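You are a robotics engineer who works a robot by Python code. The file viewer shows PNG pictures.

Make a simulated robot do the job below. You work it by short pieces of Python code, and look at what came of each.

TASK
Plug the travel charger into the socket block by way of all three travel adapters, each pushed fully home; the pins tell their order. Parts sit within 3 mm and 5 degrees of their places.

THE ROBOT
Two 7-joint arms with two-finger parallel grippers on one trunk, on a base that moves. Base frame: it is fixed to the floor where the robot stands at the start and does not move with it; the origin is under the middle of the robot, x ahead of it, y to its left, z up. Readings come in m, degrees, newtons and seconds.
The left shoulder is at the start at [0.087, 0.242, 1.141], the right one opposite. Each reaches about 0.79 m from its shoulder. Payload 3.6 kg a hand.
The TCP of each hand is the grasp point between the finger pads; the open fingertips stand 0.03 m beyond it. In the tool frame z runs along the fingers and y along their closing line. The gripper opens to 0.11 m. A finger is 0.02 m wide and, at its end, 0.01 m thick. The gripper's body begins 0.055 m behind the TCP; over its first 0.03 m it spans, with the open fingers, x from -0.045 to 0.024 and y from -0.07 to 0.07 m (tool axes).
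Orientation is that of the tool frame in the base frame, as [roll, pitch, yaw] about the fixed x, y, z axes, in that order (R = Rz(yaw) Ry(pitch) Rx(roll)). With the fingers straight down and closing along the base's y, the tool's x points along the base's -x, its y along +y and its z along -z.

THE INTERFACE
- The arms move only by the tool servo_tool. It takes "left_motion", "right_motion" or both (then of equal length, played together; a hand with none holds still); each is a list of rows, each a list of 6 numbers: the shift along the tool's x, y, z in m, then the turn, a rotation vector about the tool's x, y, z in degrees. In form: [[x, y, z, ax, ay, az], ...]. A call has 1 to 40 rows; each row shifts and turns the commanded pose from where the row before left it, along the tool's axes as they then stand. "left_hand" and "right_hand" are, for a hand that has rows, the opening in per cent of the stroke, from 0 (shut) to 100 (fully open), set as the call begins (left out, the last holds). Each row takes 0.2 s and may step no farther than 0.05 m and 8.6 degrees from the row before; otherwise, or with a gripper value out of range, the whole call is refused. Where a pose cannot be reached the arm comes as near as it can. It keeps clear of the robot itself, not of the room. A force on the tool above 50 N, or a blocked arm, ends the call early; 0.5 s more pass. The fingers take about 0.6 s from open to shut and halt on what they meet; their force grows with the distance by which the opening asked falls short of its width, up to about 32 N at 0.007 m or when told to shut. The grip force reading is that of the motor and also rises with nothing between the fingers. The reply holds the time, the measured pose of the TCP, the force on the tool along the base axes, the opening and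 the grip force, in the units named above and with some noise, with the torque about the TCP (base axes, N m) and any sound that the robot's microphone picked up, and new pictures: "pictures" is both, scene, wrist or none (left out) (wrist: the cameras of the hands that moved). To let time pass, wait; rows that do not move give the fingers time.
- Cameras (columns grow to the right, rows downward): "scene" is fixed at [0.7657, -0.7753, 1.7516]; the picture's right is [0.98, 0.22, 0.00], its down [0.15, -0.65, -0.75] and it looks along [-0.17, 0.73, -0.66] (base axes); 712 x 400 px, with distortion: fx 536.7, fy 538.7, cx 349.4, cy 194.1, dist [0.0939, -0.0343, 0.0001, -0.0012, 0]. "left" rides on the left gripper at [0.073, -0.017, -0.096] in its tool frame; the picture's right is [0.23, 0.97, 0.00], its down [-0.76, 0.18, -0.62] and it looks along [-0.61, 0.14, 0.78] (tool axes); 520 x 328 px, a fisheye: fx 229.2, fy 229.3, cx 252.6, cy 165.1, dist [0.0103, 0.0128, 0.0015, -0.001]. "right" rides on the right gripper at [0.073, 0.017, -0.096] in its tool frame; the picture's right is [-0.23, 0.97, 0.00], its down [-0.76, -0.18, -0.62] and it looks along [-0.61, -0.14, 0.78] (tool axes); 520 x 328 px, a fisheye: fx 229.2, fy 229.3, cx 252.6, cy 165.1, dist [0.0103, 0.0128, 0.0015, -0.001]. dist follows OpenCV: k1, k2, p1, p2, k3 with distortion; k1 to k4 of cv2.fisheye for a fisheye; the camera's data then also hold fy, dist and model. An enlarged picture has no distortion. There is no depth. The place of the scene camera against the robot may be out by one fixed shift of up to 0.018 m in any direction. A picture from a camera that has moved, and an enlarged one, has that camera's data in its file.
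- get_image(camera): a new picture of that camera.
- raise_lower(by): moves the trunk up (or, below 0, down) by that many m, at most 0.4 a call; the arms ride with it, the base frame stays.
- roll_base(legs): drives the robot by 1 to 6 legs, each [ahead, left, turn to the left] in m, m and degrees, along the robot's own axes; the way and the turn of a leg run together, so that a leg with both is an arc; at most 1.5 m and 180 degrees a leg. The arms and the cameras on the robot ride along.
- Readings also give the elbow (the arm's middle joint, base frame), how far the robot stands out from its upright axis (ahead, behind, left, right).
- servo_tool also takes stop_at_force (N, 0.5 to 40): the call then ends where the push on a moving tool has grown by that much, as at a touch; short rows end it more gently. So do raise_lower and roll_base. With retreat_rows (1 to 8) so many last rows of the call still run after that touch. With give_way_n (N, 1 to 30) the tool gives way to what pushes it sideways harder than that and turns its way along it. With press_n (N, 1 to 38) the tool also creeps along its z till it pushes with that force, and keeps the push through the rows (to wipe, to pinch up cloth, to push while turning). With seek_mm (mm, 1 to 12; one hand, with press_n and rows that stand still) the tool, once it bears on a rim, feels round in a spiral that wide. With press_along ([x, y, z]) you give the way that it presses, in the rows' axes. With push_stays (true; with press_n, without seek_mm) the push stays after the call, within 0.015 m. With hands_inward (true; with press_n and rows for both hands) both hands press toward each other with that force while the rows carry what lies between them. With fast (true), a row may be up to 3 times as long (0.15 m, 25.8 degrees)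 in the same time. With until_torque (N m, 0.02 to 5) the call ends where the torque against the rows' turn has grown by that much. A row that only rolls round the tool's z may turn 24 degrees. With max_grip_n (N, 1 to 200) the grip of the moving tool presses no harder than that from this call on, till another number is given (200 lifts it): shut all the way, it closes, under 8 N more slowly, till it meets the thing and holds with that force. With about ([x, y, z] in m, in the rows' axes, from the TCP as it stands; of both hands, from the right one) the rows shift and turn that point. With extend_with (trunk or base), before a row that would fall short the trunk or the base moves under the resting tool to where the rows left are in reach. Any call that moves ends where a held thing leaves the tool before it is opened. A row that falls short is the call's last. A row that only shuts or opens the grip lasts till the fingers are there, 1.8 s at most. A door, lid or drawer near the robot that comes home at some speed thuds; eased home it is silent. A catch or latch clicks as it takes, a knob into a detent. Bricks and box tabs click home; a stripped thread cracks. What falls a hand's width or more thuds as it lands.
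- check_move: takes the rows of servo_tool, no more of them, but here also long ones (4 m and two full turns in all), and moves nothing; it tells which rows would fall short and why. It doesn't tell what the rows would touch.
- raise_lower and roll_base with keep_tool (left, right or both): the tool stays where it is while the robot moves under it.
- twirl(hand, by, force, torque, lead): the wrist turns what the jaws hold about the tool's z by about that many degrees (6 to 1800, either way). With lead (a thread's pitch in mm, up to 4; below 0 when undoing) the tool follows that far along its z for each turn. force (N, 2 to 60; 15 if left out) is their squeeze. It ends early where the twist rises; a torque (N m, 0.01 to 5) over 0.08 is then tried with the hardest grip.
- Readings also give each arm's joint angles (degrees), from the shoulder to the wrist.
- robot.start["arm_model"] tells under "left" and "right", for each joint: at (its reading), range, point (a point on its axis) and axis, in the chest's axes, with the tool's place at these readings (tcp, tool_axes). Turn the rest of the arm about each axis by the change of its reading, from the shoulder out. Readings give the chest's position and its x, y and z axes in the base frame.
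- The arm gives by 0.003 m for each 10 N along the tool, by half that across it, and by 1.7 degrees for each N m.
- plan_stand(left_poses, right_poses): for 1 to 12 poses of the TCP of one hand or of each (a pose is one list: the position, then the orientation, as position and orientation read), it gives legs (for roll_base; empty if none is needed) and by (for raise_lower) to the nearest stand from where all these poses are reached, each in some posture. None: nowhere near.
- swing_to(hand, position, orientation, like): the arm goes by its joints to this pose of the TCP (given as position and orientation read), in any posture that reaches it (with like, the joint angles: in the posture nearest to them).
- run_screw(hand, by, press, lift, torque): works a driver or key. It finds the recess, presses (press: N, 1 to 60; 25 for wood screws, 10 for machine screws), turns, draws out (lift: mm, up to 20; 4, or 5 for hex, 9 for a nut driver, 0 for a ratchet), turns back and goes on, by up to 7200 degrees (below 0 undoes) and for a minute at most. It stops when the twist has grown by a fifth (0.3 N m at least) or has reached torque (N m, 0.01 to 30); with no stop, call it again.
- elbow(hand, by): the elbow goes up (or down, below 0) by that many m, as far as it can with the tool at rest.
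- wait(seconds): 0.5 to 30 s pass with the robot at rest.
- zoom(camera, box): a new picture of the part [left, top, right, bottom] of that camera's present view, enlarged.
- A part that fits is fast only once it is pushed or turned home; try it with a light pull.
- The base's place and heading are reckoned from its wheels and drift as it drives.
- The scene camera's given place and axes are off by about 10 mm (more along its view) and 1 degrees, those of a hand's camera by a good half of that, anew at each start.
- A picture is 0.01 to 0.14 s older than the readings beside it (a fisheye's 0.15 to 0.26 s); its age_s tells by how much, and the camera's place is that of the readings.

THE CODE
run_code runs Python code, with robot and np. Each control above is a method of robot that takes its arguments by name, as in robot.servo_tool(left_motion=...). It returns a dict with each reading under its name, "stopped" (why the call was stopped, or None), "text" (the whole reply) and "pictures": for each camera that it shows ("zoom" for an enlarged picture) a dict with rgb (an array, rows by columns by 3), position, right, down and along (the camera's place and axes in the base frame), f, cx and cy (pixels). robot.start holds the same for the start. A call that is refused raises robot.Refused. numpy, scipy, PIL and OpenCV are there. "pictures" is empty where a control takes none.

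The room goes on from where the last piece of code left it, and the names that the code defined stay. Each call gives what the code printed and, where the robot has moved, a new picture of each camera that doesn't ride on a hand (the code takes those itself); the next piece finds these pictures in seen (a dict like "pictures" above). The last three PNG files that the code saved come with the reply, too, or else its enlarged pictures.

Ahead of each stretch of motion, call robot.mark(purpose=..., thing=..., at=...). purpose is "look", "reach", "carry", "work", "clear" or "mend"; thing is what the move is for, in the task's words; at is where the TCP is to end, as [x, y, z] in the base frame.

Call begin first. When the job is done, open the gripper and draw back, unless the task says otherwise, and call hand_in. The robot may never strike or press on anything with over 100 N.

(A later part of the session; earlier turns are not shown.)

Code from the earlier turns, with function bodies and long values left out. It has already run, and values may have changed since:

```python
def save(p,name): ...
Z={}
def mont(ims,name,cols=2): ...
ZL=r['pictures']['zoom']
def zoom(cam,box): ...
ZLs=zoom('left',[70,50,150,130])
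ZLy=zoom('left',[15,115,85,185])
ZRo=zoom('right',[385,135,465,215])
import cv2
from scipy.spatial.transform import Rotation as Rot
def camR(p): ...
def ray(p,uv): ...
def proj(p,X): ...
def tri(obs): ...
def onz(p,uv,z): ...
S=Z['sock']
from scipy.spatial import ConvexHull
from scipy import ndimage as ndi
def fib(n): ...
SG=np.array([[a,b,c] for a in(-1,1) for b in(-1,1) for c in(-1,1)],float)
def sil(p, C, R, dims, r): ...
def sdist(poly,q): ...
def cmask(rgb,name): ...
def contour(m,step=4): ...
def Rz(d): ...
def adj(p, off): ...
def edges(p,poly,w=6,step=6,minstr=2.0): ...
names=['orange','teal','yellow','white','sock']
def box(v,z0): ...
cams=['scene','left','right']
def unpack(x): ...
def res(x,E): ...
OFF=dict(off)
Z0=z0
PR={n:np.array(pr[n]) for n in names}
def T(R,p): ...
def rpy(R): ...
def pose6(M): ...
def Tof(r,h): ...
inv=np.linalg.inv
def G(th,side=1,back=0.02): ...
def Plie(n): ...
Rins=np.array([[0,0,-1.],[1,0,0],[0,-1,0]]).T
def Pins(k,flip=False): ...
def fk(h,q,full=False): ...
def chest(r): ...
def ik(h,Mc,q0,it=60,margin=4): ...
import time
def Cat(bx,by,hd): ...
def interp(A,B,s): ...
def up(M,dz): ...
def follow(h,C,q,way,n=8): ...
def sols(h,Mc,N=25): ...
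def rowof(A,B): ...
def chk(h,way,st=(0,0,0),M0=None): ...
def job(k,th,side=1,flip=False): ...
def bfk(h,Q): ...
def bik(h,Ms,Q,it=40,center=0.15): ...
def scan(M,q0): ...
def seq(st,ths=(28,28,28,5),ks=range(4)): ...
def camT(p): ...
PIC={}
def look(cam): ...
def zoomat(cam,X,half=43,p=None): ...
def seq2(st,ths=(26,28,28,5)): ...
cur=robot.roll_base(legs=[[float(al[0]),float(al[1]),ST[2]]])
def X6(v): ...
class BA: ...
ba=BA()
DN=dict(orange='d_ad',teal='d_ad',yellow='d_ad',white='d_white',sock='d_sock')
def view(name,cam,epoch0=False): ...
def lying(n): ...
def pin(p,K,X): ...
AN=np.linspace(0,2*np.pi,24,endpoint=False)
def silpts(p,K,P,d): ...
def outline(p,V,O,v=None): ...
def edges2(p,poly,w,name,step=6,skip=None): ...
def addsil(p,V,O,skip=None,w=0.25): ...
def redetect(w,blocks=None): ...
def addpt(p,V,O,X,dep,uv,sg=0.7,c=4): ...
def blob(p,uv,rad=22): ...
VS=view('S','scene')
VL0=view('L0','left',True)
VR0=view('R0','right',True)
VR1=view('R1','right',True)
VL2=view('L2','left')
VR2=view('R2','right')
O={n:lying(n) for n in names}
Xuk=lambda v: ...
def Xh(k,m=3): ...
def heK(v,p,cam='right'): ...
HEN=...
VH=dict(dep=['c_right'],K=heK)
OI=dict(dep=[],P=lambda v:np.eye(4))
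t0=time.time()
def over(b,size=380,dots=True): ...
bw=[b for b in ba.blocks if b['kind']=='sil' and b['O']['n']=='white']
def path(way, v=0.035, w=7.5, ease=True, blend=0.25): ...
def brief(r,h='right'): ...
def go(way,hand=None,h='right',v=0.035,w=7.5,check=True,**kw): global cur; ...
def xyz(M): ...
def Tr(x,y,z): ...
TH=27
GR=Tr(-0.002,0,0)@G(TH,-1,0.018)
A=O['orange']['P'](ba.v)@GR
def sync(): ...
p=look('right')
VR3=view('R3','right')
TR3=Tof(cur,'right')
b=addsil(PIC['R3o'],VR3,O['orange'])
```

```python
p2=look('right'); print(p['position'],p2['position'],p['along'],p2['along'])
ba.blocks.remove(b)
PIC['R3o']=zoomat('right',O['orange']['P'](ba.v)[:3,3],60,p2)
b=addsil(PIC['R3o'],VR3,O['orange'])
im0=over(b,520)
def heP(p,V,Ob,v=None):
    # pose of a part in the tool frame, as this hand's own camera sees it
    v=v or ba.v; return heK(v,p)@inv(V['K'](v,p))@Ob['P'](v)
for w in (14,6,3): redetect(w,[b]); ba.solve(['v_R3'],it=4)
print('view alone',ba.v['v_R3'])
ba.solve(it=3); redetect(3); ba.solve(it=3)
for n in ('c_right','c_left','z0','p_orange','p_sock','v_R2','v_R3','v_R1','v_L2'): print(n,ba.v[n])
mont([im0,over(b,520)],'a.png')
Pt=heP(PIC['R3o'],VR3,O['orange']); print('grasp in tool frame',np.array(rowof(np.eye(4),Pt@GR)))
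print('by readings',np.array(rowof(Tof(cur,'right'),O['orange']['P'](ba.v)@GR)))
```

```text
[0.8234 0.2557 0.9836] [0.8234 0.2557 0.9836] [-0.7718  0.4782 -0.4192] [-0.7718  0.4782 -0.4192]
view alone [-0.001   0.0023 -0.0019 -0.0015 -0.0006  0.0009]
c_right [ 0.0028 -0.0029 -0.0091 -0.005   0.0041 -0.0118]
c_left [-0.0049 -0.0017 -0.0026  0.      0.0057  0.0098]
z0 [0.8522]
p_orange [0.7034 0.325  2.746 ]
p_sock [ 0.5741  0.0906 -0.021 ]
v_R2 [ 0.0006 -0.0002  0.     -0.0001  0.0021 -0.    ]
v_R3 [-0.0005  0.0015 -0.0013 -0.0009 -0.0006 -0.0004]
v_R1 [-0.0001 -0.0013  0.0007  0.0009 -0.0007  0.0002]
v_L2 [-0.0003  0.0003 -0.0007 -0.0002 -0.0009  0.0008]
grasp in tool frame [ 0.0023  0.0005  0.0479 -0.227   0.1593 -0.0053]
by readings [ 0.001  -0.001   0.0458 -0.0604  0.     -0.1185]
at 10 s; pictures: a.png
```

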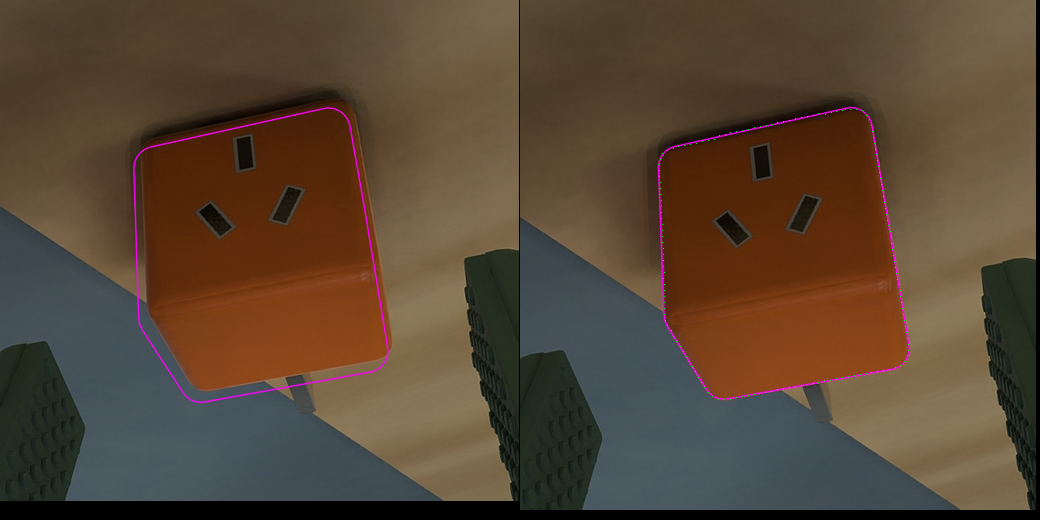

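```python
cur=robot.wait(seconds=0.5); brief(cur)
p2=look('right'); print(p2['position'],p2['along']); print(inv(Tof(cur,'right'))@camT(p2))
ba.blocks.remove(b); ba.v['v_R3'][:]=0
PIC['R3o']=zoomat('right',O['orange']['P'](ba.v)[:3,3],60,p2)
b=addsil(PIC['R3o'],VR3,O['orange'])
for w in (14,6,3): redetect(w,[b]); ba.solve(['v_R3'],it=4)
print('view alone',ba.v['v_R3'])
ba.solve(it=3); redetect(3); ba.solve(it=3)
for n in ('c_right','c_left','z0','p_orange','p_sock','v_R2','v_R3','v_R1','v_L2'): print(n,ba.v[n])
Pt=heP(PIC['R3o'],VR3,O['orange']); print('grasp in tool frame',np.array(rowof(np.eye(4),Pt@GR)))
print('by readings',np.array(rowof(Tof(cur,'right'),O['orange']['P'](ba.v)@GR)))
```

```text
stopped: None | pos [0.7315, 0.3122, 0.9297] [-179.9, 27.0, -22.8] F [-0.3, -0.3, 0.1] tq [0.0, 0.0, -0.01] w 0.0699 grip 0.0 q [100.4, 13.0, -102.1, 33.8, -90.9, 111.8, 34.0] elbow [0.6025, 0.0806, 1.1304]
[0.8235 0.2564 0.9819] [-0.7709  0.4793 -0.4195]
[[-0.226  -0.7609 -0.6082  0.0711]
 [ 0.9741 -0.176  -0.1418  0.0156]
 [ 0.0009 -0.6246  0.781  -0.0949]
 [ 0.      0.      0.      1.    ]]
view alone [ 0.      0.0015 -0.0006 -0.0011 -0.0003 -0.0007]
c_right [ 0.0028 -0.0029 -0.0091 -0.0056  0.0042 -0.0119]
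c_left [-0.0045 -0.0016 -0.0026 -0.0002  0.0053  0.0099]
z0 [0.8522]
p_orange [0.7038 0.3251 2.7478]
p_sock [ 0.5744  0.0907 -0.0194]
v_R2 [ 0.0004 -0.0003 -0.0004 -0.0005  0.0018 -0.0003]
v_R3 [-0.0003  0.0016 -0.0009 -0.001  -0.0003 -0.0003]
v_R1 [-0.0001 -0.0012  0.0007  0.0011 -0.0008  0.0002]
v_L2 [-0.0003  0.0004 -0.0007 -0.0002 -0.001   0.0008]
grasp in tool frame [ 0.0022  0.001   0.0457 -0.3716  0.1311 -0.0824]
by readings [-0.0002 -0.0011  0.0446 -0.2072 -0.0002 -0.2104]
at 11 s; pictures: scene, 125_zoom.png
```

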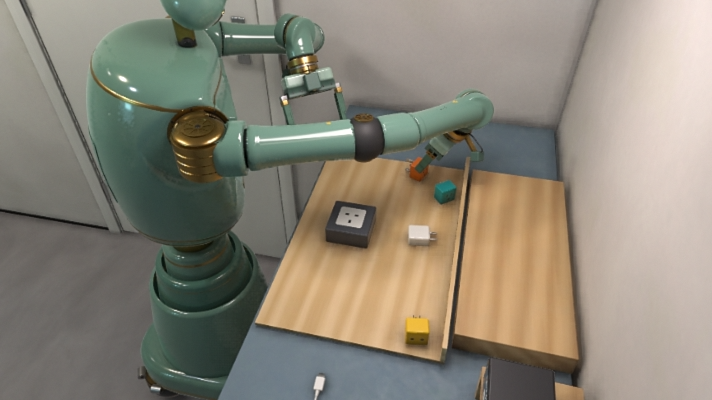

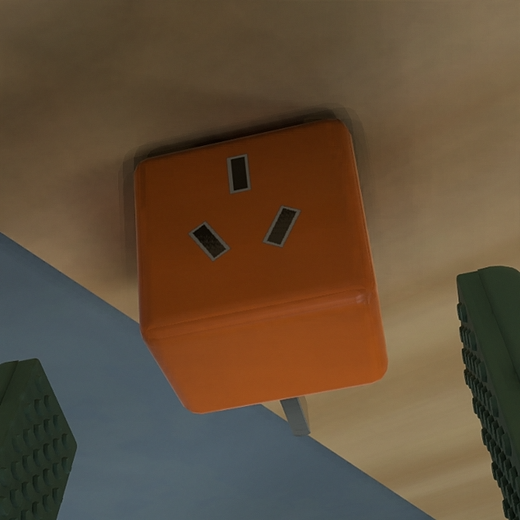

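```python
A=Tof(cur,'right')@X6(np.r_[.0016,.0007,.0452,np.radians([-.3,.05,-.1])])
robot.mark(purpose='reach',thing='orange travel adapter',at=xyz(A))
go([A],v=0.018)
cur=robot.servo_tool(right_motion=[[0]*6],right_hand=0); brief(cur)
p=look('right'); PIC['L4']=zoomat('left',O['orange']['P'](ba.v)[:3,3]+[0,0,.01],35); mont([p['rgb'],PIC['L4']['rgb']],'a.png')
```

```text
stopped: None | pos [0.7137, 0.3193, 0.8911] [179.9, 27.1, -22.3] F [0.2, -0.3, -0.8] tq [0.02, 0.01, -0.01] w 0.0699 grip 0.0 q [96.4, 14.3, -100.4, 39.5, -90.6, 104.9, 39.8] elbow [0.5993, 0.0743, 1.1089]
    ["right joints allow a turn about the tool's z of: [130.0, -210.0]"]
   rows 5 left over (tool axes) [1.1497 0.2654 2.1091 0.1271 0.1492 0.3458]
stopped: None | pos [0.7135, 0.3194, 0.8909] [179.8, 27.2, -22.3] F [-0.6, 0.0, 1.2] tq [0.0, 0.02, 0.0] w 0.0434 grip 32.0 q [96.4, 14.2, -100.4, 39.4, -90.6, 105.0, 39.7] elbow [0.5993, 0.0743, 1.1089]
    ["right joints allow a turn about the tool's z of: [130.0, -210.0]"]
at 13 s; pictures: scene, a.png
```

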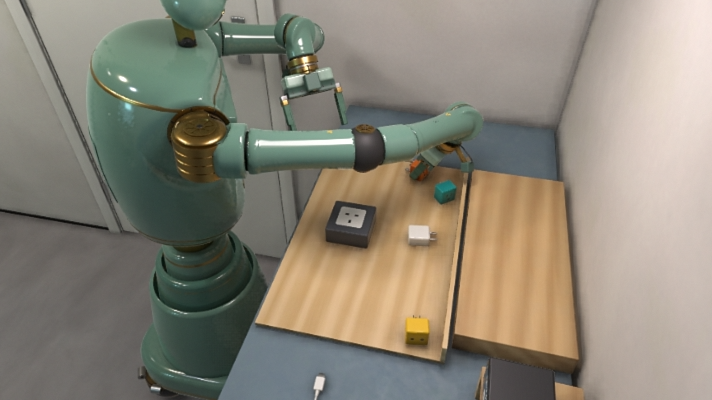

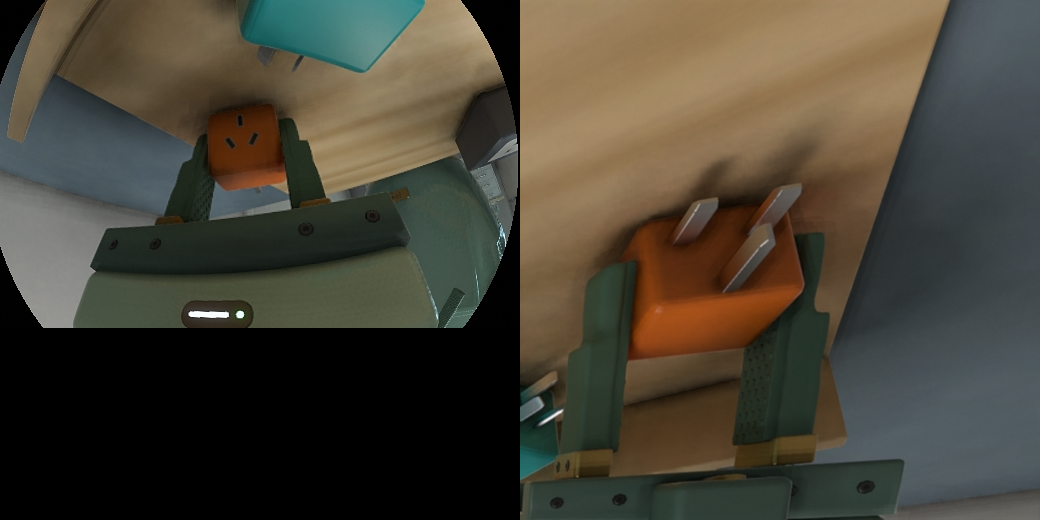

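```python
def handpts(w,part=None):
    P=[]
    def bx(lo,hi,n=4): P.extend(np.stack(np.meshgrid(*[np.linspace(a,b,n) for a,b in zip(lo,hi)]),-1).reshape(-1,3))
    for s in(-1,1): bx([-.01,s*w/2,-.005],[.01,s*(w/2+.01),.03],3); bx([-.012,s*w/2,-.055],[.012,s*(w/2+.018),-.005],3)
    bx([-.045,-.07,-.125],[.024,.07,-.055],6); bx([-.045,-.045,-.24],[.045,.045,-.125],5); bx([.06,0,-.125],[.10,.037,-.082],3)
    P=np.array(P)
    if part is not None:
        Gp,d,pl=part; q=SG*d[:3]/2; q=np.vstack([q,[[d[0]/2+pl,a,b] for a in(-.013,.013) for b in(-.015,.018)]]); P=np.vstack([P,q@Gp[:3,:3].T+Gp[:3,3]])
    return P
def bdist(X,P,d):
    q=np.abs((X-P[:3,3])@P[:3,:3])-np.array(d[:3])/2; return (np.linalg.norm(np.maximum(q,0),axis=1)+np.minimum(q.max(1),0)).min()
def obstacles(rest,tower=0):
    z0=ba.v['z0'][0]; ob={'board':(Tr(.7,0,z0-.05),[.56,1.3,.1]),'rail':(T(Rz(-1.2),[.822,.09,z0+.022]),[.012,.58,.046]),'shelf':(Tr(.98,.1,z0+.02),[.28,.56,.06]),'boxes':(Tr(.98,-.4,z0+.06),[.22,.4,.14]),'sock':(O['sock']['P'](ba.v),ba.v['d_sock'])}
    for n in rest: ob[n]=(O[n]['P'](ba.v),ba.v[DN[n]])
    if tower: s=O['sock']['P'](ba.v); ob['tower']=(s@Tr(0,0,.023+tower*.0335/2),[.044,.044,tower*.0335])
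    L=Tof(cur,'left'); ob['Lfing']=(L@Tr(0,0,-.012),[.024,.146,.085]); ob['Lbody']=(L@Tr(0,0,-.15),[.09,.14,.19])
    return ob
def clear(way,pts,ob,v=.035,w=7.5,show=True):
    M=Tof(cur,'right'); D=[]
    for r in path([M]+way,v,w):
        M=M@X6(np.r_[r[:3],np.radians(r[3:])]); X=pts@M[:3,:3].T+M[:3,3]; D.append([bdist(X,*ob[k]) for k in ob])
    D=np.array(D); print({k:(round(D[:,i].min()*1000),int(D[:,i].argmin())) for i,k in enumerate(ob)},len(D)); return D
def Pseat(k):
    s=O['sock']['P'](ba.v); return s@Tr(0,0,ba.v['d_sock'][2]/2+ba.v['d_ad'][0]*k+(ba.v['d_ad'][0] if k<3 else ba.v['d_white'][0])/2)@T(Rins,[0,0,0])
Gh=inv(GR)@Tr(0,0,0); Gh=Tr(.001,0,.002)@Gh      # the part in the tool frame, first guess
A=Tof(cur,'right'); B=up(Pseat(0),.036)@inv(Gh)
way=[up(A,.085),Tr(.02,0,.045)@B,B]
clear(way,handpts(.044,(Gh,ba.v['d_ad'],.023)),obstacles(['teal','white','yellow']))
print(robot.check_move(right_motion=path([A]+way))['text'],pose6(B))
```

```text
{'board': (15, 0), 'rail': (38, 0), 'shelf': (34, 0), 'boxes': (257, 21), 'sock': (13, 23), 'teal': (43, 0), 'white': (100, 14), 'yellow': (153, 23), 'Lfing': (42, 11), 'Lbody': (86, 10)} 24
every row is in reach [0.574070420574301, 0.07245330333926084, 0.9614915966216125, 180.0, -63.000000000000014, 88.88706156410346]
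at 13 s; pictures: scene
```

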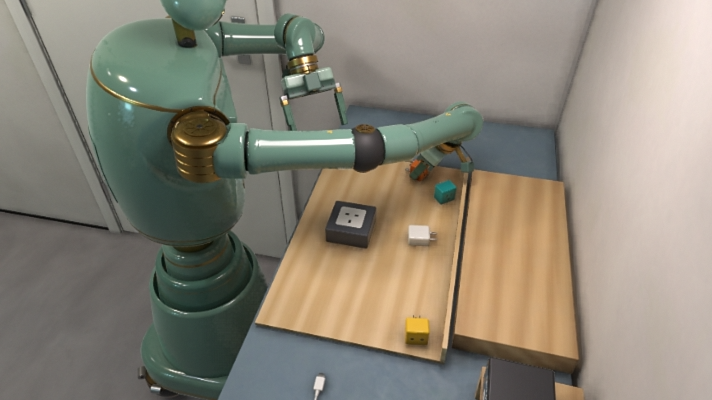

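```python
def go(way,hand=None,h='right',v=0.035,w=7.5,check=True,still=0,start=None,**kw):
    global cur
    rows=path([Tof(cur,h) if start is None else start]+way,v,w)+[[0.]*6]*still
    if check:
        c=robot.check_move(**{h+'_motion':rows})['text']
        if 'every row' not in c: print('CHECK:',c); raise RuntimeError('short')
    a={h+'_motion':rows}
    if hand is not None: a[h+'_hand']=hand
    cur=robot.servo_tool(**a,**kw); brief(cur,h); print('   rows',len(rows),'left over (base axes, mm)',(way[-1][:3,3]-Tof(cur,h)[:3,3])*1e3,Rot.from_matrix(way[-1][:3,:3]@Tof(cur,h)[:3,:3].T).as_rotvec(degrees=True)); return cur
robot.mark(purpose='carry',thing='orange travel adapter',at=xyz(B))
go(way,still=2)
pl=look('left'); prr=look('right'); Xc=Pseat(0)[:3,3]+[0,0,.012]
PIC['L5']=zoomat('left',Xc,48,pl); PIC['R5']=zoomat('right',Xc+[0,0,.015],70,prr); PIC['S5']=zoomat('scene',Xc,36)
mont([PIC['L5']['rgb'],PIC['R5']['rgb'],prr['rgb'],PIC['S5']['rgb']],'a.png'); print(inv(Tof(cur,'right'))@camT(prr))
```

```text
stopped: None | pos [0.5725, 0.0731, 0.9604] [179.6, -63.0, 88.7] F [0.3, 0.2, -0.7] tq [-0.03, -0.02, 0.03] w 0.0434 grip 31.4 q [95.8, 103.7, -107.3, 135.4, -51.7, 30.4, -79.2] elbow [0.4156, -0.325, 1.137]
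    ["right joints allow a turn about the tool's z of: [360.0, -100.0]"]
   rows 26 left over (base axes, mm) [ 1.5704 -0.6467  1.0916] [0.0038 0.1816 0.5435]
[[-0.2251 -0.7617 -0.6076  0.0743]
 [ 0.9743 -0.1757 -0.1407  0.0173]
 [ 0.0004 -0.6236  0.7817 -0.0942]
 [ 0.      0.      0.      1.    ]]
at 19 s; pictures: scene, a.png
```

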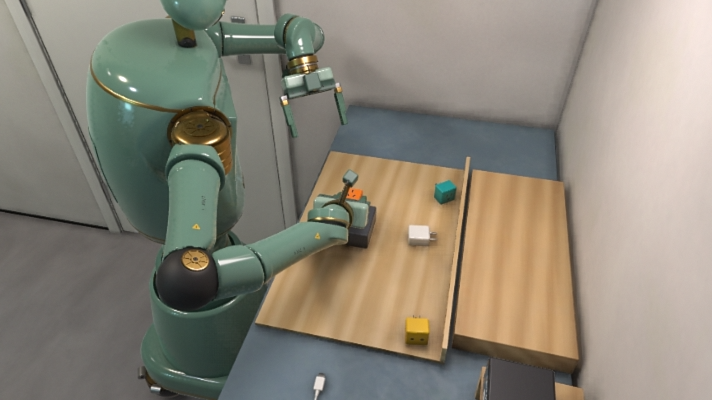

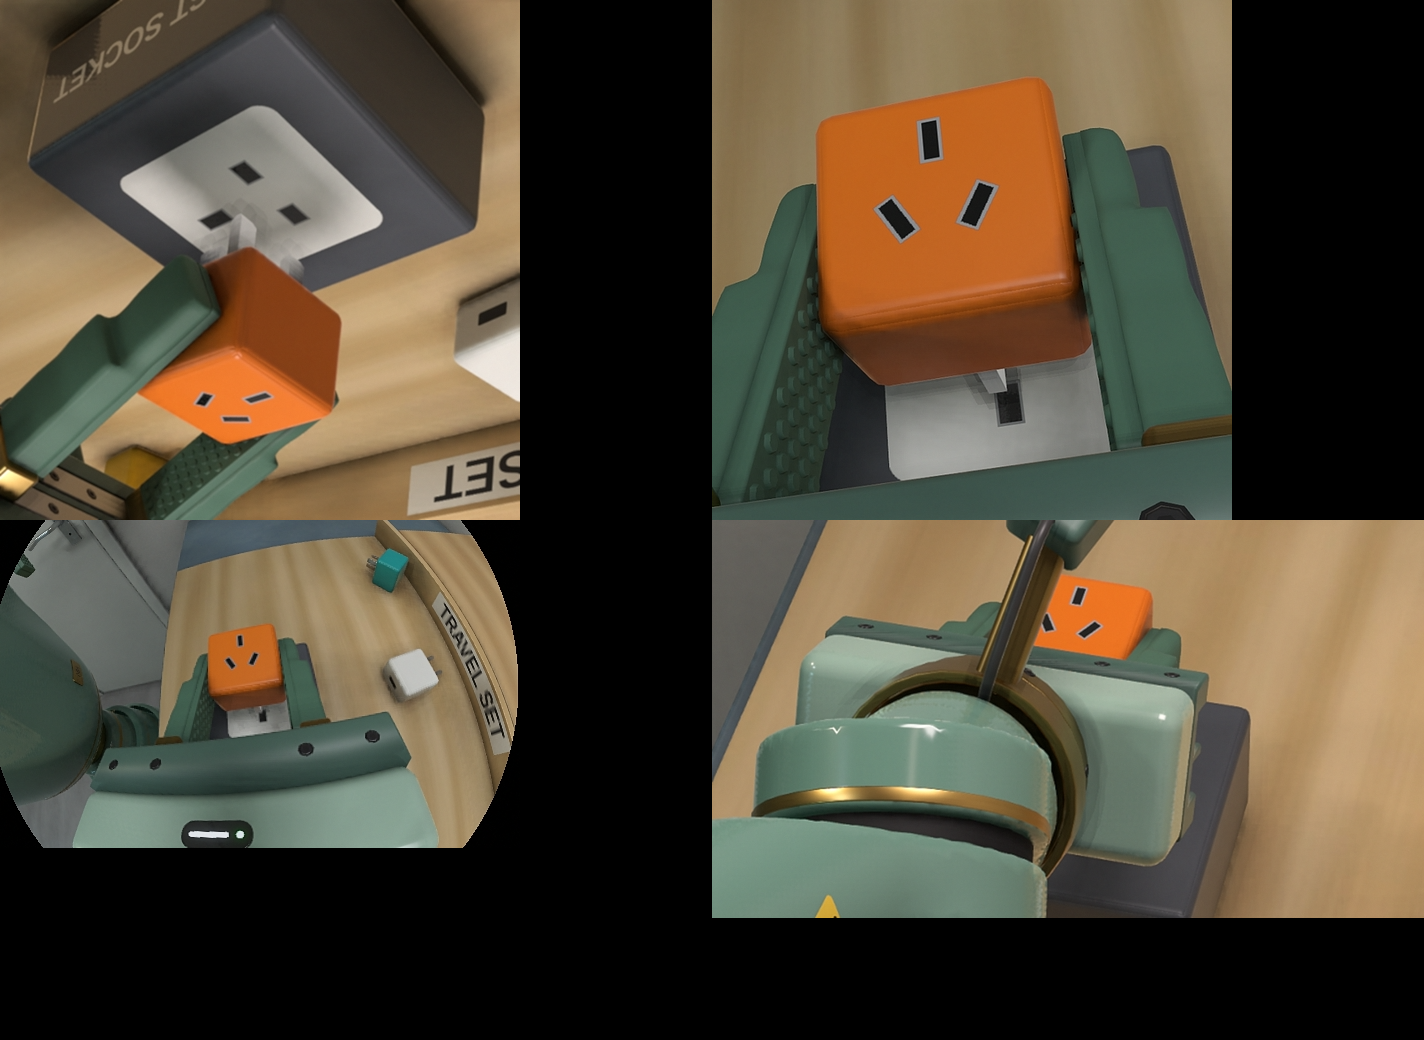

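```python
def held(n,key,P0):
    ba.add(key,np.zeros(6),[.01]*3+[.1]*3)
    return dict(dep=[key,DN[n]],dn=DN[n],n=n,P=lambda v:P0@X6(v[key]))
def greenmask(p,dil=4):
    h=cv2.cvtColor(cv2.GaussianBlur(p['rgb'],(0,0),1.2),cv2.COLOR_RGB2HSV).astype(float)
    m=(h[...,0]*2>85)&(h[...,0]*2<168)&(h[...,1]>40); return ndi.binary_dilation(ndi.binary_opening(m,iterations=2),iterations=dil)
def skipper(p,extra=None):
    m=greenmask(p); return lambda q: m[int(np.clip(q[1],0,m.shape[0]-1)),int(np.clip(q[0],0,m.shape[1]-1))] or (extra is not None and extra(q))
def pred(p,V,Ob,X):
    P=Ob['P'](ba.v); return pin(p,V['K'](ba.v,p),np.atleast_2d(X)@P[:3,:3].T+P[:3,3])
PINS=dict(orange=[(0,.0148,.004,.008,0,.0227),(.0111,-.0074,.00635,.004,0,.0177),(-.0111,-.0074,.00635,.004,0,.0177)])
def drawpins(im,p,V,Ob,n):
    a0=ba.v[DN[n]][0]/2
    for (w,u,dw,du,an,L) in PINS[n]:
        c,s=np.cos(np.radians(an)),np.sin(np.radians(an))
        q=[(w+c*i*dw/2-s*j*du/2,u+s*i*dw/2+c*j*du/2) for i,j in((-1,-1),(1,-1),(1,1),(-1,1))]
        uv=pred(p,V,Ob,[[a,y,z] for a in(a0,a0+L) for y,z in q]); cv2.polylines(im,[(uv[ConvexHull(uv).vertices]*16).astype(np.int32)],True,(0,255,255),1,cv2.LINE_AA,4)
    return im
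VL5=view('L5','left'); VR5=view('R5','right')
H=held('orange','h5',Tof(cur,'right')@Gh); new=[]
PIC['R5t']=zoomat('right',O['teal']['P'](ba.v)[:3,3],33,prr); PIC['R5w']=zoomat('right',O['white']['P'](ba.v)[:3,3],43,prr)
new+=[addsil(PIC['R5t'],VR5,O['teal']),addsil(PIC['R5w'],VR5,O['white'])]
new+=[addsil(PIC['L5'],VL5,O['sock'],skip=lambda q:q[1]>230 and 120<q[0]<330)]
addpt(PIC['L5'],VL5,O['sock'],lambda v:Xuk(v)[:2],['h_uk'],[blob(PIC['L5'],a) for a in [(246,172),(293,214)]])
addpt(PIC['R5'],VR5,O['sock'],lambda v:[[0,v['h_uk'][2],v['d_sock'][2]/2]],['h_uk'],[(298,404.5)],1.5)
for k,V,uv in [('L5',VL5,[(204,399),(236,419),(258,398)]),('R5',VR5,[(184,219),(266,204),(218,140)]),('S5',VS,[(335,103),(377,110),(367,76)])]:
    print(pred(PIC[k],V,H,Xh('h_au')(ba.v)).round())
```

```text
[[245. 418.]
 [213. 397.]
 [267. 396.]]
[[265. 210.]
 [184. 225.]
 [218. 146.]]
[[371. 111.]
 [327. 104.]
 [360.  78.]]
at 19 s; pictures: 145_zoom.png, 146_zoom.png
```

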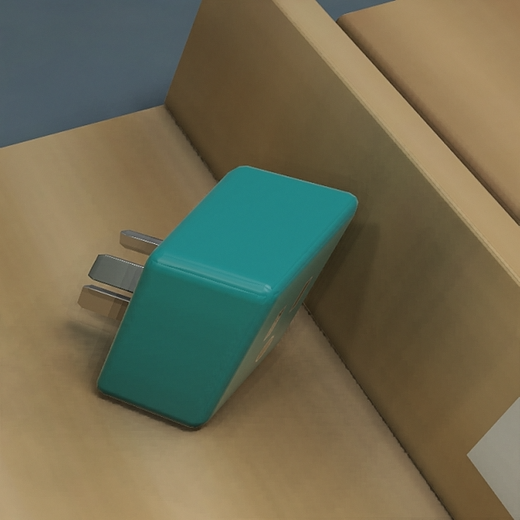

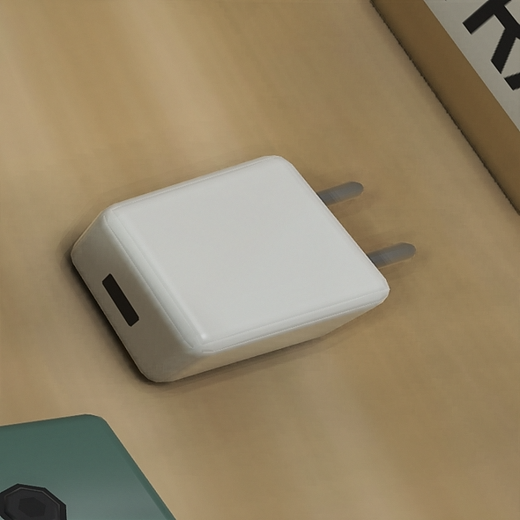

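```python
def sel(X,ix): return lambda v:[X(v)[i] for i in ix]
addpt(PIC['L5'],VL5,H,Xh('h_au'),['h_au'],[blob(PIC['L5'],a,18) for a in [(236,419),(204,399),(258,398)]])
addpt(PIC['R5'],VR5,H,Xh('h_au'),['h_au'],[blob(PIC['R5'],a,32) for a in [(266,204),(184,219),(218,140)]])
addpt(PIC['S5'],VS,H,sel(Xh('h_au'),[0,2]),['h_au'],[blob(PIC['S5'],a,16) for a in [(377,110),(367,76)]])
ba.solve(['h5','v_L5','v_R5'],it=6)
new+=[addsil(PIC['L5'],VL5,H,skipper(PIC['L5'])),addsil(PIC['R5'],VR5,H,skipper(PIC['R5'])),addsil(PIC['S5'],VS,H,skipper(PIC['S5']))]
for w in (10,6): redetect(w,new); ba.solve(['h5','v_L5','v_R5'],it=3)
for w in (4,3): redetect(w); ba.solve(it=3)
for n in ('c_right','c_left','c_scene','z0','p_sock','v_R5','v_L5','v_L2','h5','d_ad','h_au','h_uk','p_white','d_white'): print(n,ba.v[n],ba.sd[n])
def rel(P,S_): return np.r_[(P[:3,3]-S_[:3,3])*1e3,Rot.from_matrix(P[:3,:3]@S_[:3,:3].T).as_rotvec(degrees=True)]
print('held - seat (mm,deg)',rel(H['P'](ba.v),Pseat(0)))
def over2(b,n=None):
    p=b['p']; im=p['rgb'].copy(); pl=outline(p,b['V'],b['O']); cv2.polylines(im,[(pl*16).astype(np.int32)],True,(255,0,255),1,cv2.LINE_AA,4)
    for e in b['E']: im[int(round(e[1])),int(round(e[0]))]=(0,255,0)
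    return drawpins(im,p,b['V'],b['O'],n) if n else im
bo=[b for b in ba.blocks if b['kind']=='sil' and b['O'] is O['orange']]
mont([over2(new[-3],'orange'),over2(new[-2],'orange'),over2(new[2]),over2(bo[3],'orange'),over2(bo[0],'orange')[:,100:620],over2(bo[2],'orange')],'a.png',3)
for b in ba.blocks[-14:]: print(b['kind'],b['V'].get('name'),b['O'].get('n'),round(float(np.median(np.abs(b['f'](ba.v)))),2),end='; ')
```

```text
c_right [ 0.0033 -0.0028 -0.0099 -0.0059  0.002  -0.0119] [0.0003 0.0003 0.0009 0.0011 0.0011 0.0011]
c_left [-0.0038 -0.0005 -0.0045  0.0007  0.0056  0.0107] [0.0007 0.0009 0.0007 0.0012 0.0015 0.0011]
c_scene [ 0.0001 -0.0103 -0.0084 -0.009   0.0003  0.0086] [0.0015 0.0011 0.0026 0.0008 0.0011 0.0011]
z0 [0.8525] [0.0006]
p_sock [ 0.5735  0.0896 -0.0253] [0.0005 0.0006 0.0019]
v_R5 [ 0.0004 -0.0001  0.0011 -0.001  -0.0006 -0.0007] [0.0005 0.0005 0.0004 0.0011 0.0013 0.001 ]
v_L5 [ 0.0015  0.0001 -0.0011  0.0003  0.0029  0.0003] [0.0005 0.0005 0.0005 0.0013 0.0013 0.0013]
v_L2 [-0.0018  0.0003  0.0001 -0.0001 -0.0037  0.0005] [0.0005 0.0005 0.0005 0.0011 0.0011 0.0011]
h5 [-0.0004  0.0005 -0.0005 -0.0062  0.0028 -0.0138] [0.0006 0.0005 0.0006 0.0036 0.0055 0.0044]
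d_ad [0.0338 0.0435 0.0436 0.0043] [0.0001 0.0001 0.0002 0.0001]
h_au [ 0.0068  0.0038 -0.0105] [0.0001 0.0001 0.0001]
h_uk [ 0.0111  0.0073 -0.0149] [0.0001 0.0001 0.0002]
p_white [0.7314 0.0955 0.1872] [0.0006 0.0006 0.0046]
d_white [0.0461 0.0425 0.0271 0.0032] [0.0003 0.0003 0.0002 0.0003]
held - seat (mm,deg) [ 0.0705  2.2452 34.7622  0.1745  0.6039  0.15  ]
pt None None 0.54; pt None None 0.42; sil R3 orange 0.5; sil R5 teal 0.41; sil R5 white 1.37; sil L5 sock 0.69; pt L5 sock 0.1; pt R5 sock 1.2; pt L5 orange 0.15; pt R5 orange 0.12; pt S orange 0.26; sil L5 orange 0.48; sil R5 orange 0.51; sil S orange 0.77;
at 19 s; pictures: a.png
```

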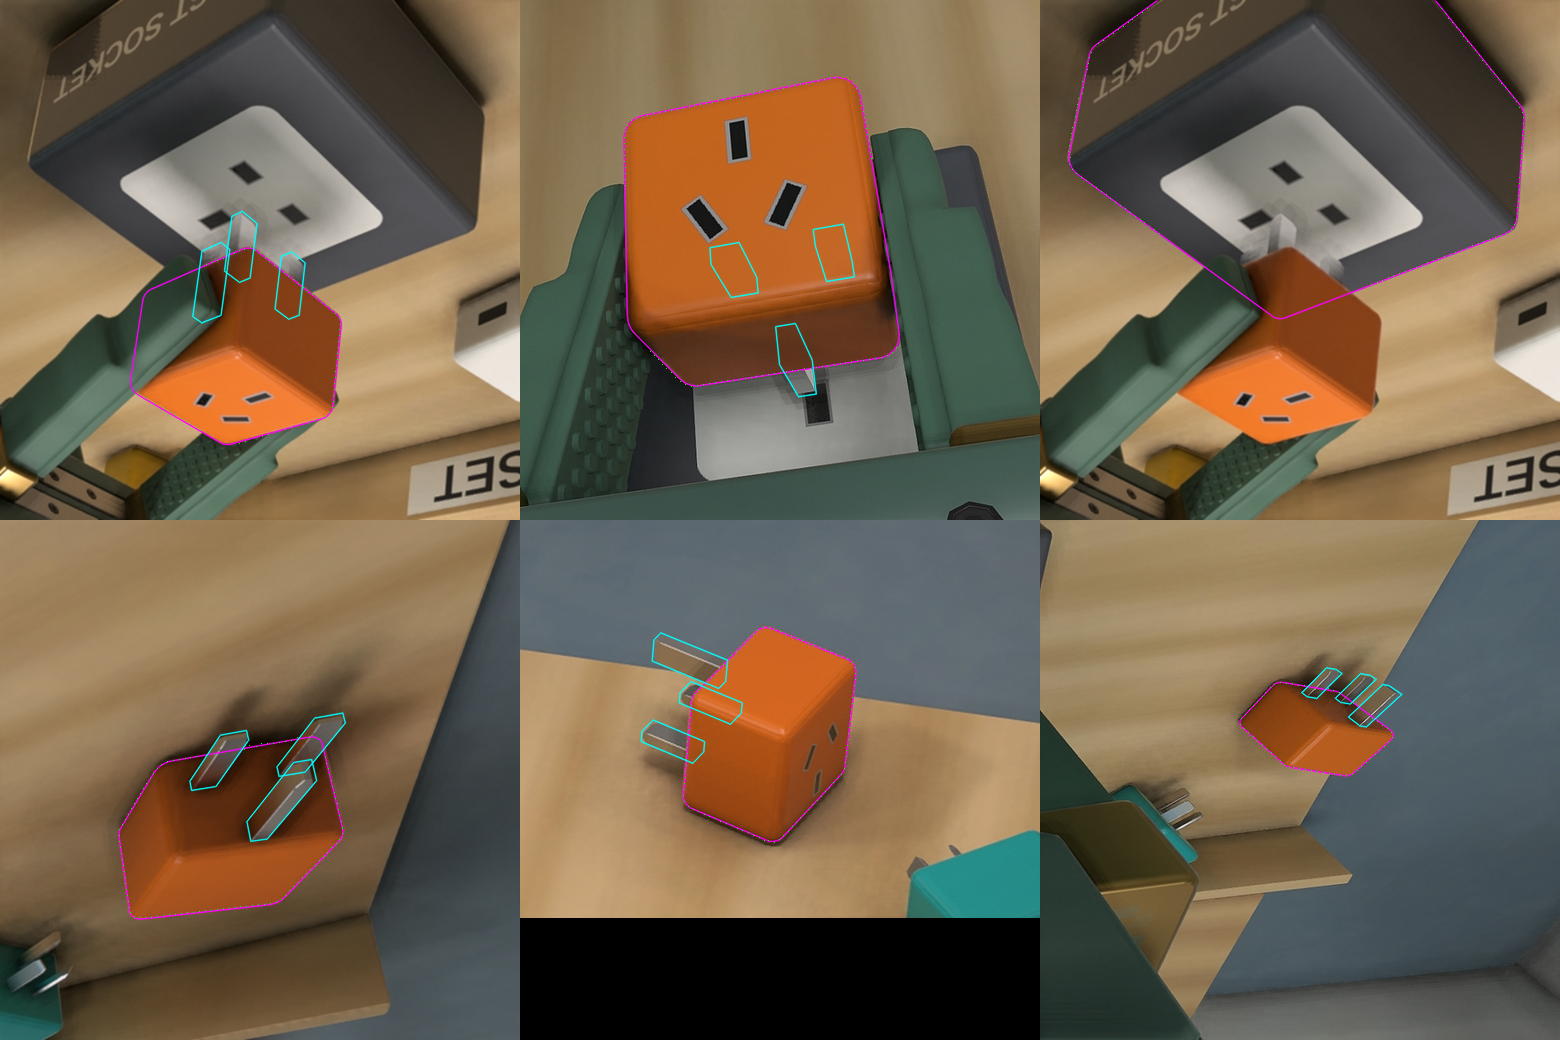

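```python
for k in ('v_L2','v_R2','v_R1'): ba.sg[k]=np.array([.003]*3+[.006]*3)
PIC['L5t']=zoomat('left',O['teal']['P'](ba.v)[:3,3],32,pl); PIC['L5w']=zoomat('left',O['white']['P'](ba.v)[:3,3],32,pl)
nb=[addsil(PIC['L5t'],VL5,O['teal']),addsil(PIC['L5w'],VL5,O['white'])]
for w in (6,4,3): redetect(w); ba.solve(it=3)
for n in ('c_right','c_left','c_scene','z0','p_sock','v_R5','v_R3','v_L5','v_L2','v_R2','v_R1','h5','p_white','d_white','p_teal'): print(n,ba.v[n],ba.sd[n])
print('held - seat (mm,deg)',rel(H['P'](ba.v),Pseat(0)))
bw=[b for b in ba.blocks if b['kind']=='sil' and b['O']['n']=='white']
mont([over(b,420) for b in bw]+[over(nb[0],420)],'a.png',3); sync()
```

```text
c_right [ 0.0034 -0.0026 -0.0104 -0.0064  0.0016 -0.0126] [0.0003 0.0004 0.001  0.0015 0.0015 0.0016]
c_left [-0.0035 -0.0012 -0.0053 -0.0006  0.0085  0.0104] [0.0009 0.0011 0.001  0.0015 0.0017 0.0014]
c_scene [-0.0013 -0.0098 -0.0099 -0.009   0.0012  0.0087] [0.0019 0.0012 0.0033 0.0008 0.0015 0.0013]
z0 [0.8524] [0.0008]
p_sock [ 0.5735  0.0889 -0.0268] [0.0006 0.0007 0.0021]
v_R5 [ 0.0005  0.0005  0.001  -0.0008  0.      0.0004] [0.0006 0.0006 0.0005 0.0013 0.0013 0.0013]
v_R3 [ 0.0004  0.0011 -0.0012 -0.0006  0.0002 -0.0005] [0.0006 0.0005 0.0006 0.0015 0.0014 0.0014]
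v_L5 [ 0.0001  0.0004 -0.0012 -0.0005  0.0016  0.0008] [0.0007 0.0006 0.0006 0.0012 0.0013 0.0013]
v_L2 [-0.0025  0.0009  0.0011  0.0008 -0.0074  0.0014] [0.0008 0.0007 0.0007 0.0014 0.0016 0.0014]
v_R2 [ 0.0013 -0.0008 -0.0012 -0.0018  0.0016  0.0015] [0.0008 0.0007 0.0006 0.0022 0.0023 0.0015]
v_R1 [ 0.0004 -0.0015  0.0008  0.0026  0.0009  0.0001] [0.0015 0.001  0.0015 0.0018 0.0024 0.0017]
h5 [-0.0003  0.0005  0.0003 -0.0068  0.0041 -0.01  ] [0.0008 0.0006 0.0006 0.0038 0.0053 0.0041]
p_white [0.7315 0.0946 0.1689] [0.0007 0.0007 0.0043]
d_white [0.0468 0.0428 0.0272 0.0037] [0.0002 0.0002 0.0002 0.0003]
p_teal [0.7777 0.2473 2.257 ] [0.0008 0.0007 0.0029]
held - seat (mm,deg) [ 0.1415  2.1795 34.8364  0.2455  0.3835  0.2652]
at 19 s; pictures: a.png
```

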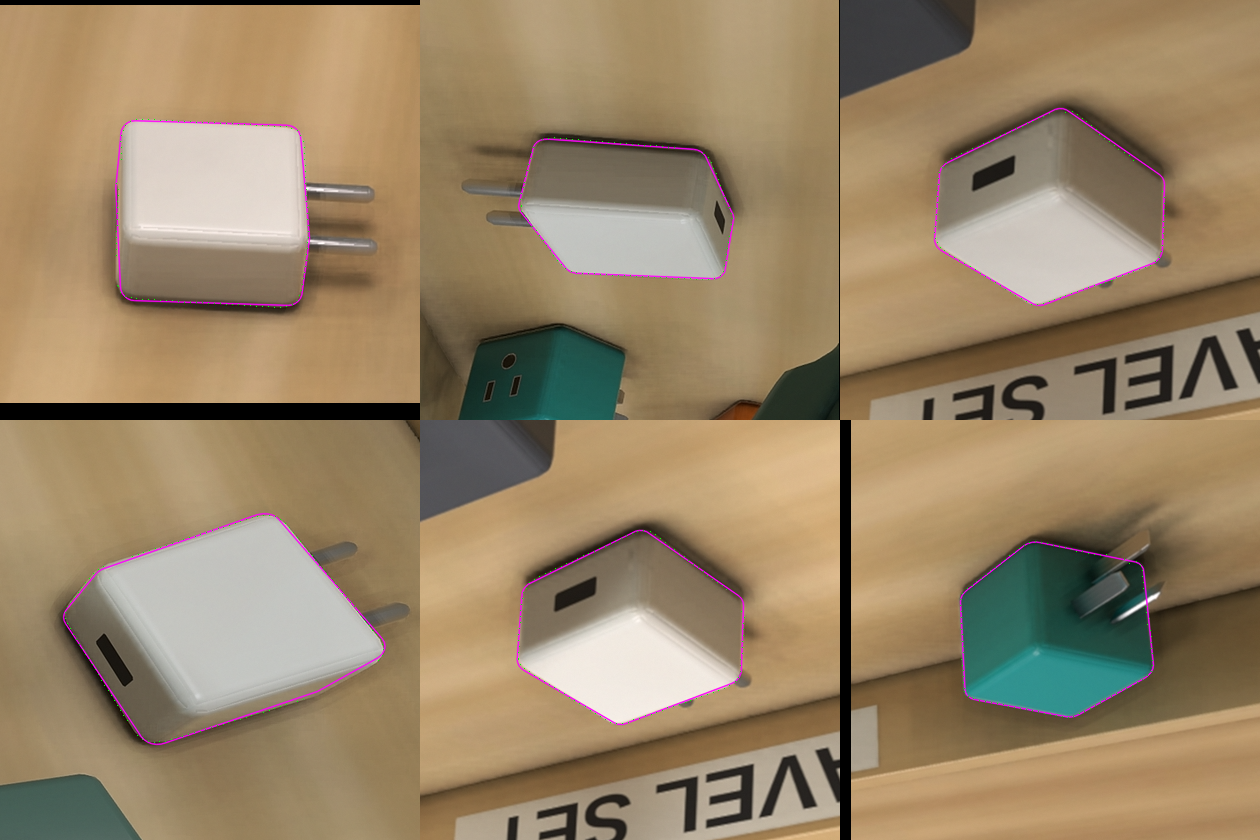

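```python
def toward(P,Pgoal):
    # tool pose that takes the held part from P to Pgoal
    return Pgoal@inv(P)@Tof(cur,'right')
P5=H['P'](ba.v); Gh=inv(Tof(cur,'right'))@P5; M5=Tof(cur,'right')
B=toward(P5,up(Pseat(0),.0245))
robot.mark(purpose='carry',thing='orange travel adapter',at=xyz(B))
go([B],v=0.008,still=2)
pl=look('left'); prr=look('right'); Xc=Pseat(0)[:3,3]+[0,0,.006]
PIC['L6']=zoomat('left',Xc,43,pl); PIC['R6']=zoomat('right',Xc+[0,0,.012],70,prr); PIC['S6']=zoomat('scene',Xc,36)
VL6=view('L6','left'); VR6=view('R6','right'); H=held('orange','h6',Tof(cur,'right')@Gh)
def autoholes(p,V,Ob,X,dep,ix,rad,sg=.7):
    uv=pred(p,V,Ob,X(ba.v)); u=[blob(p,uv[i],rad) for i in ix]; print('   holes moved',np.round(np.array(u)-uv[ix],1).tolist())
    return addpt(p,V,Ob,sel(X,ix),dep,u,sg)
mont([over2(dict(p=PIC[k],V=V,O=H,E=[]),'orange') for k,V in (('L6',VL6),('R6',VR6))]+[PIC['L6']['rgb'],PIC['R6']['rgb']],'a.png')
```

```text
stopped: None | pos [0.5733, 0.0709, 0.9499] [178.4, -62.6, 89.8] F [0.0, -1.2, -0.6] tq [0.01, 0.02, 0.02] w 0.0434 grip 32.4 q [95.6, 103.5, -109.1, 134.8, -50.8, 29.4, -81.8] elbow [0.4165, -0.3236, 1.1372]
    ["right joints allow a turn about the tool's z of: [360.0, -100.0]"]
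   rows 5 left over (base axes, mm) [-1.0908  0.0684  0.2325] [ 0.163   0.1587 -0.2977]
at 20 s; pictures: scene, a.png
```

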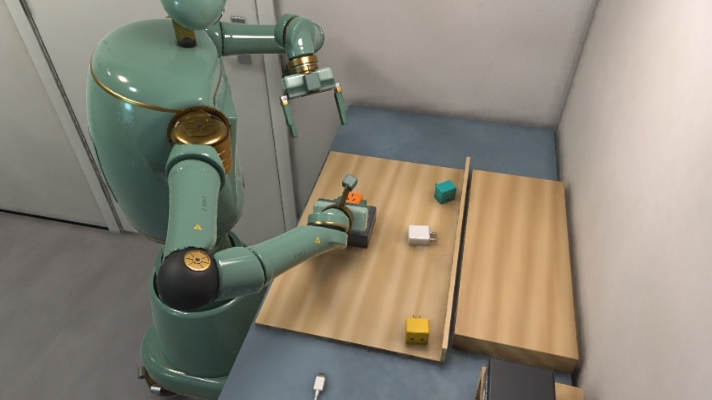

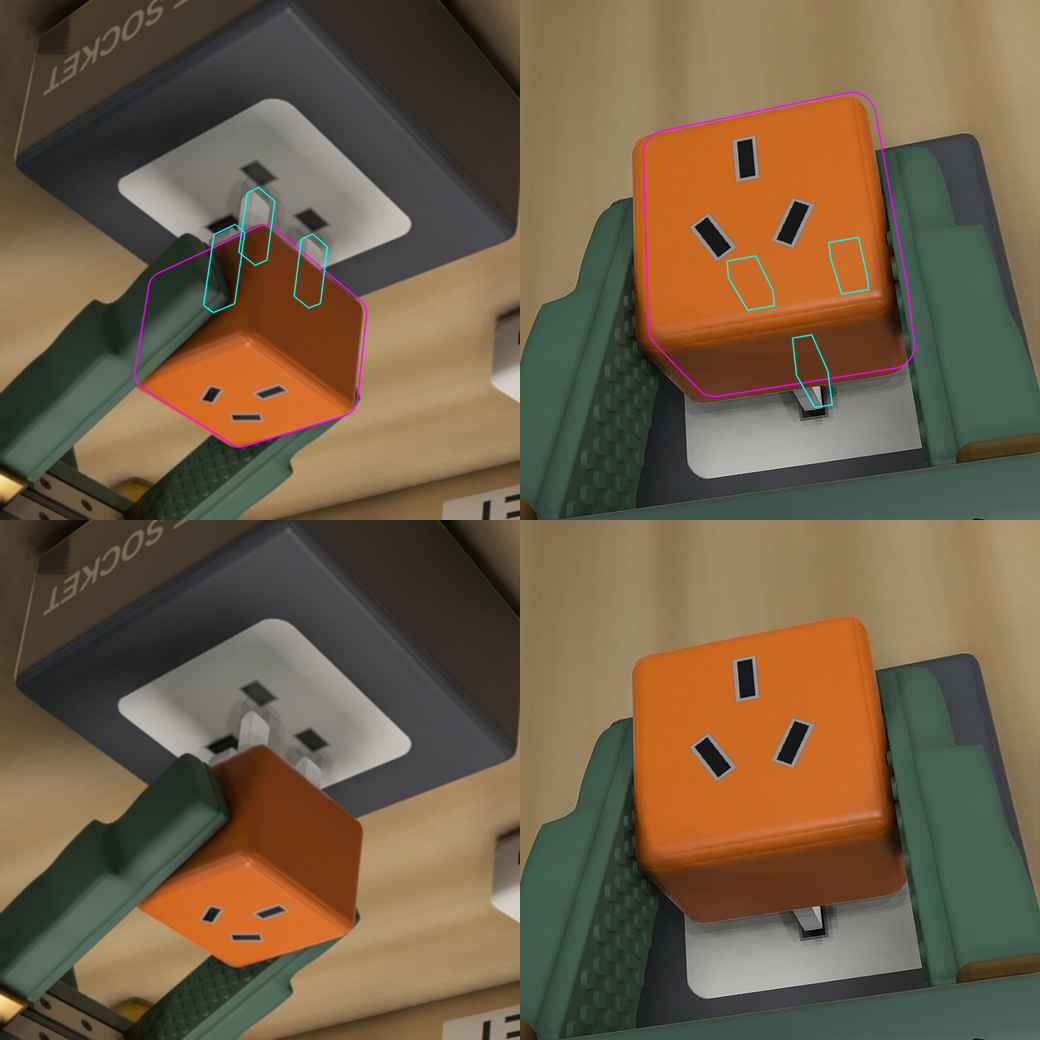

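```python
HEn=T(camR(dict(right=HEN['right'][0],down=HEN['right'][1],along=HEN['right'][2])),HEN['right'][3])
def Tcam(p=None): return camT(p or look('right'))@inv(HEn)
Gh=inv(Tcam(PIC['R5']))@P5
H=held('orange','h6',Tcam(prr)@Gh); ba.v['v_R6'][:]=ba.v['v_R5']; ba.v['v_L6'][:]=ba.v['v_L5']
nb=[autoholes(PIC['L6'],VL6,H,Xh('h_au'),['h_au'],[0,1,2],18),autoholes(PIC['R6'],VR6,H,Xh('h_au'),['h_au'],[0,1,2],32),autoholes(PIC['S6'],VS,H,Xh('h_au'),['h_au'],[2],16),autoholes(PIC['L6'],VL6,O['sock'],Xuk,['h_uk'],[0],22)]
PIC['R6t']=zoomat('right',O['teal']['P'](ba.v)[:3,3],33,prr); PIC['R6w']=zoomat('right',O['white']['P'](ba.v)[:3,3],43,prr)
nb+=[addsil(PIC['L6'],VL6,H,skipper(PIC['L6'])),addsil(PIC['R6'],VR6,H,skipper(PIC['R6'])),addsil(PIC['S6'],VS,H,skipper(PIC['S6'])),
     addsil(PIC['L6'],VL6,O['sock'],skip=lambda q:q[1]>240 and 110<q[0]<370),addsil(PIC['R6'],VR6,O['sock'],skip=lambda q:q[0]<400 or q[1]>230),addsil(PIC['R6t'],VR6,O['teal']),addsil(PIC['R6w'],VR6,O['white'])]
for w in (7,4,3): redetect(w,nb); ba.solve(['h6','v_L6','v_R6'],it=3)
for n in ('h6','v_L6','v_R6'): print(n,ba.v[n])
print('held - seat (mm,deg)',rel(H['P'](ba.v),Pseat(0)))
def drawsock(im,p,V):
    for (w,u,dw,du,an,L) in PINS['orange']:
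        P=Pseat(0); q=np.array([[ba.v['d_ad'][0]/2,w+i*dw/2,u+j*du/2] for i,j in((-1,-1),(1,-1),(1,1),(-1,1))])@P[:3,:3].T+P[:3,3]
        cv2.polylines(im,[(pin(p,V['K'](ba.v,p),q)*16).astype(np.int32)],True,(255,255,0),1,cv2.LINE_AA,4)
    return im
mont([drawsock(over2(nb[4],'orange'),PIC['L6'],VL6),drawsock(over2(nb[5],'orange'),PIC['R6'],VR6),over2(nb[8])],'a.png',3)
```

```text
holes moved [[4.7, 2.1], [6.5, 2.3], [5.0, 2.2]]
   holes moved [[-0.2, -0.3], [-0.1, -0.5], [0.0, -0.2]]
   holes moved [[3.3, -3.5]]
   holes moved [[-0.4, 0.8]]
h6 [-0.0003  0.0009 -0.0015  0.008   0.005   0.0052]
v_L6 [ 0.0005  0.0001 -0.0001  0.0001  0.0003  0.0011]
v_R6 [ 0.0009 -0.0008  0.001   0.0004  0.0015 -0.0023]
held - seat (mm,deg) [ 0.5162 -0.4071 24.6866  0.1079 -0.3462 -0.2626]
at 20 s; pictures: a.png
```

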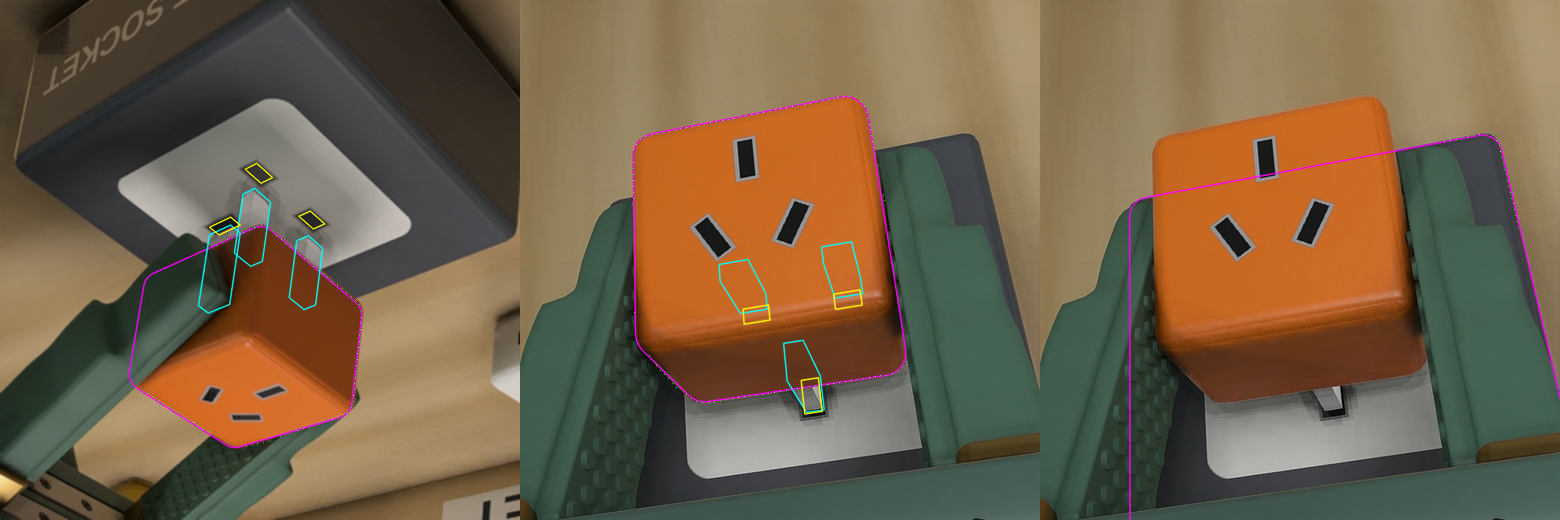

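```python
def wrow(d,M=None):
    M=Tof(cur,'right') if M is None else M; return [float(a) for a in M[:3,:3].T@np.array(d,float)]+[0.,0.,0.]
M6=Tcam(prr); P6=H['P'](ba.v); Gh=inv(M6)@P6
robot.mark(purpose='work',thing='orange travel adapter into the socket block',at=xyz(up(M6,-.0247)))
rows=[wrow([-.0004,.0003,-.0015])]+[wrow([0,0,-.003])]*8
cur=robot.servo_tool(right_motion=rows,stop_at_force=14); brief(cur)
print('moved',(Tcam()[:3,3]-M6[:3,3])*1e3)
```

```text
stopped: stopped in row 9 (right hand): the force on the tool changed by as much as was asked; the commanded pose now lies on the row's line, as far along as the tool got | pos [0.5737, 0.0717, 0.9281] [178.2, -63.0, 90.0] F [-2.2, -0.6, -2.8] tq [0.04, 0.07, 0.03] w 0.0434 grip 31.7 q [96.3, 101.8, -114.7, 132.9, -45.4, 26.7, -89.4] elbow [0.4228, -0.3205, 1.1304]
    ["right joints allow a turn about the tool's z of: [360.0, -100.0]", "stopped in row 9 (right hand): the force on the tool changed by as much as was asked; the commanded pose now lies on the row's line, as far along as the tool got"]
moved [ -1.2008   1.3667 -21.7046]
at 23 s; pictures: scene
```

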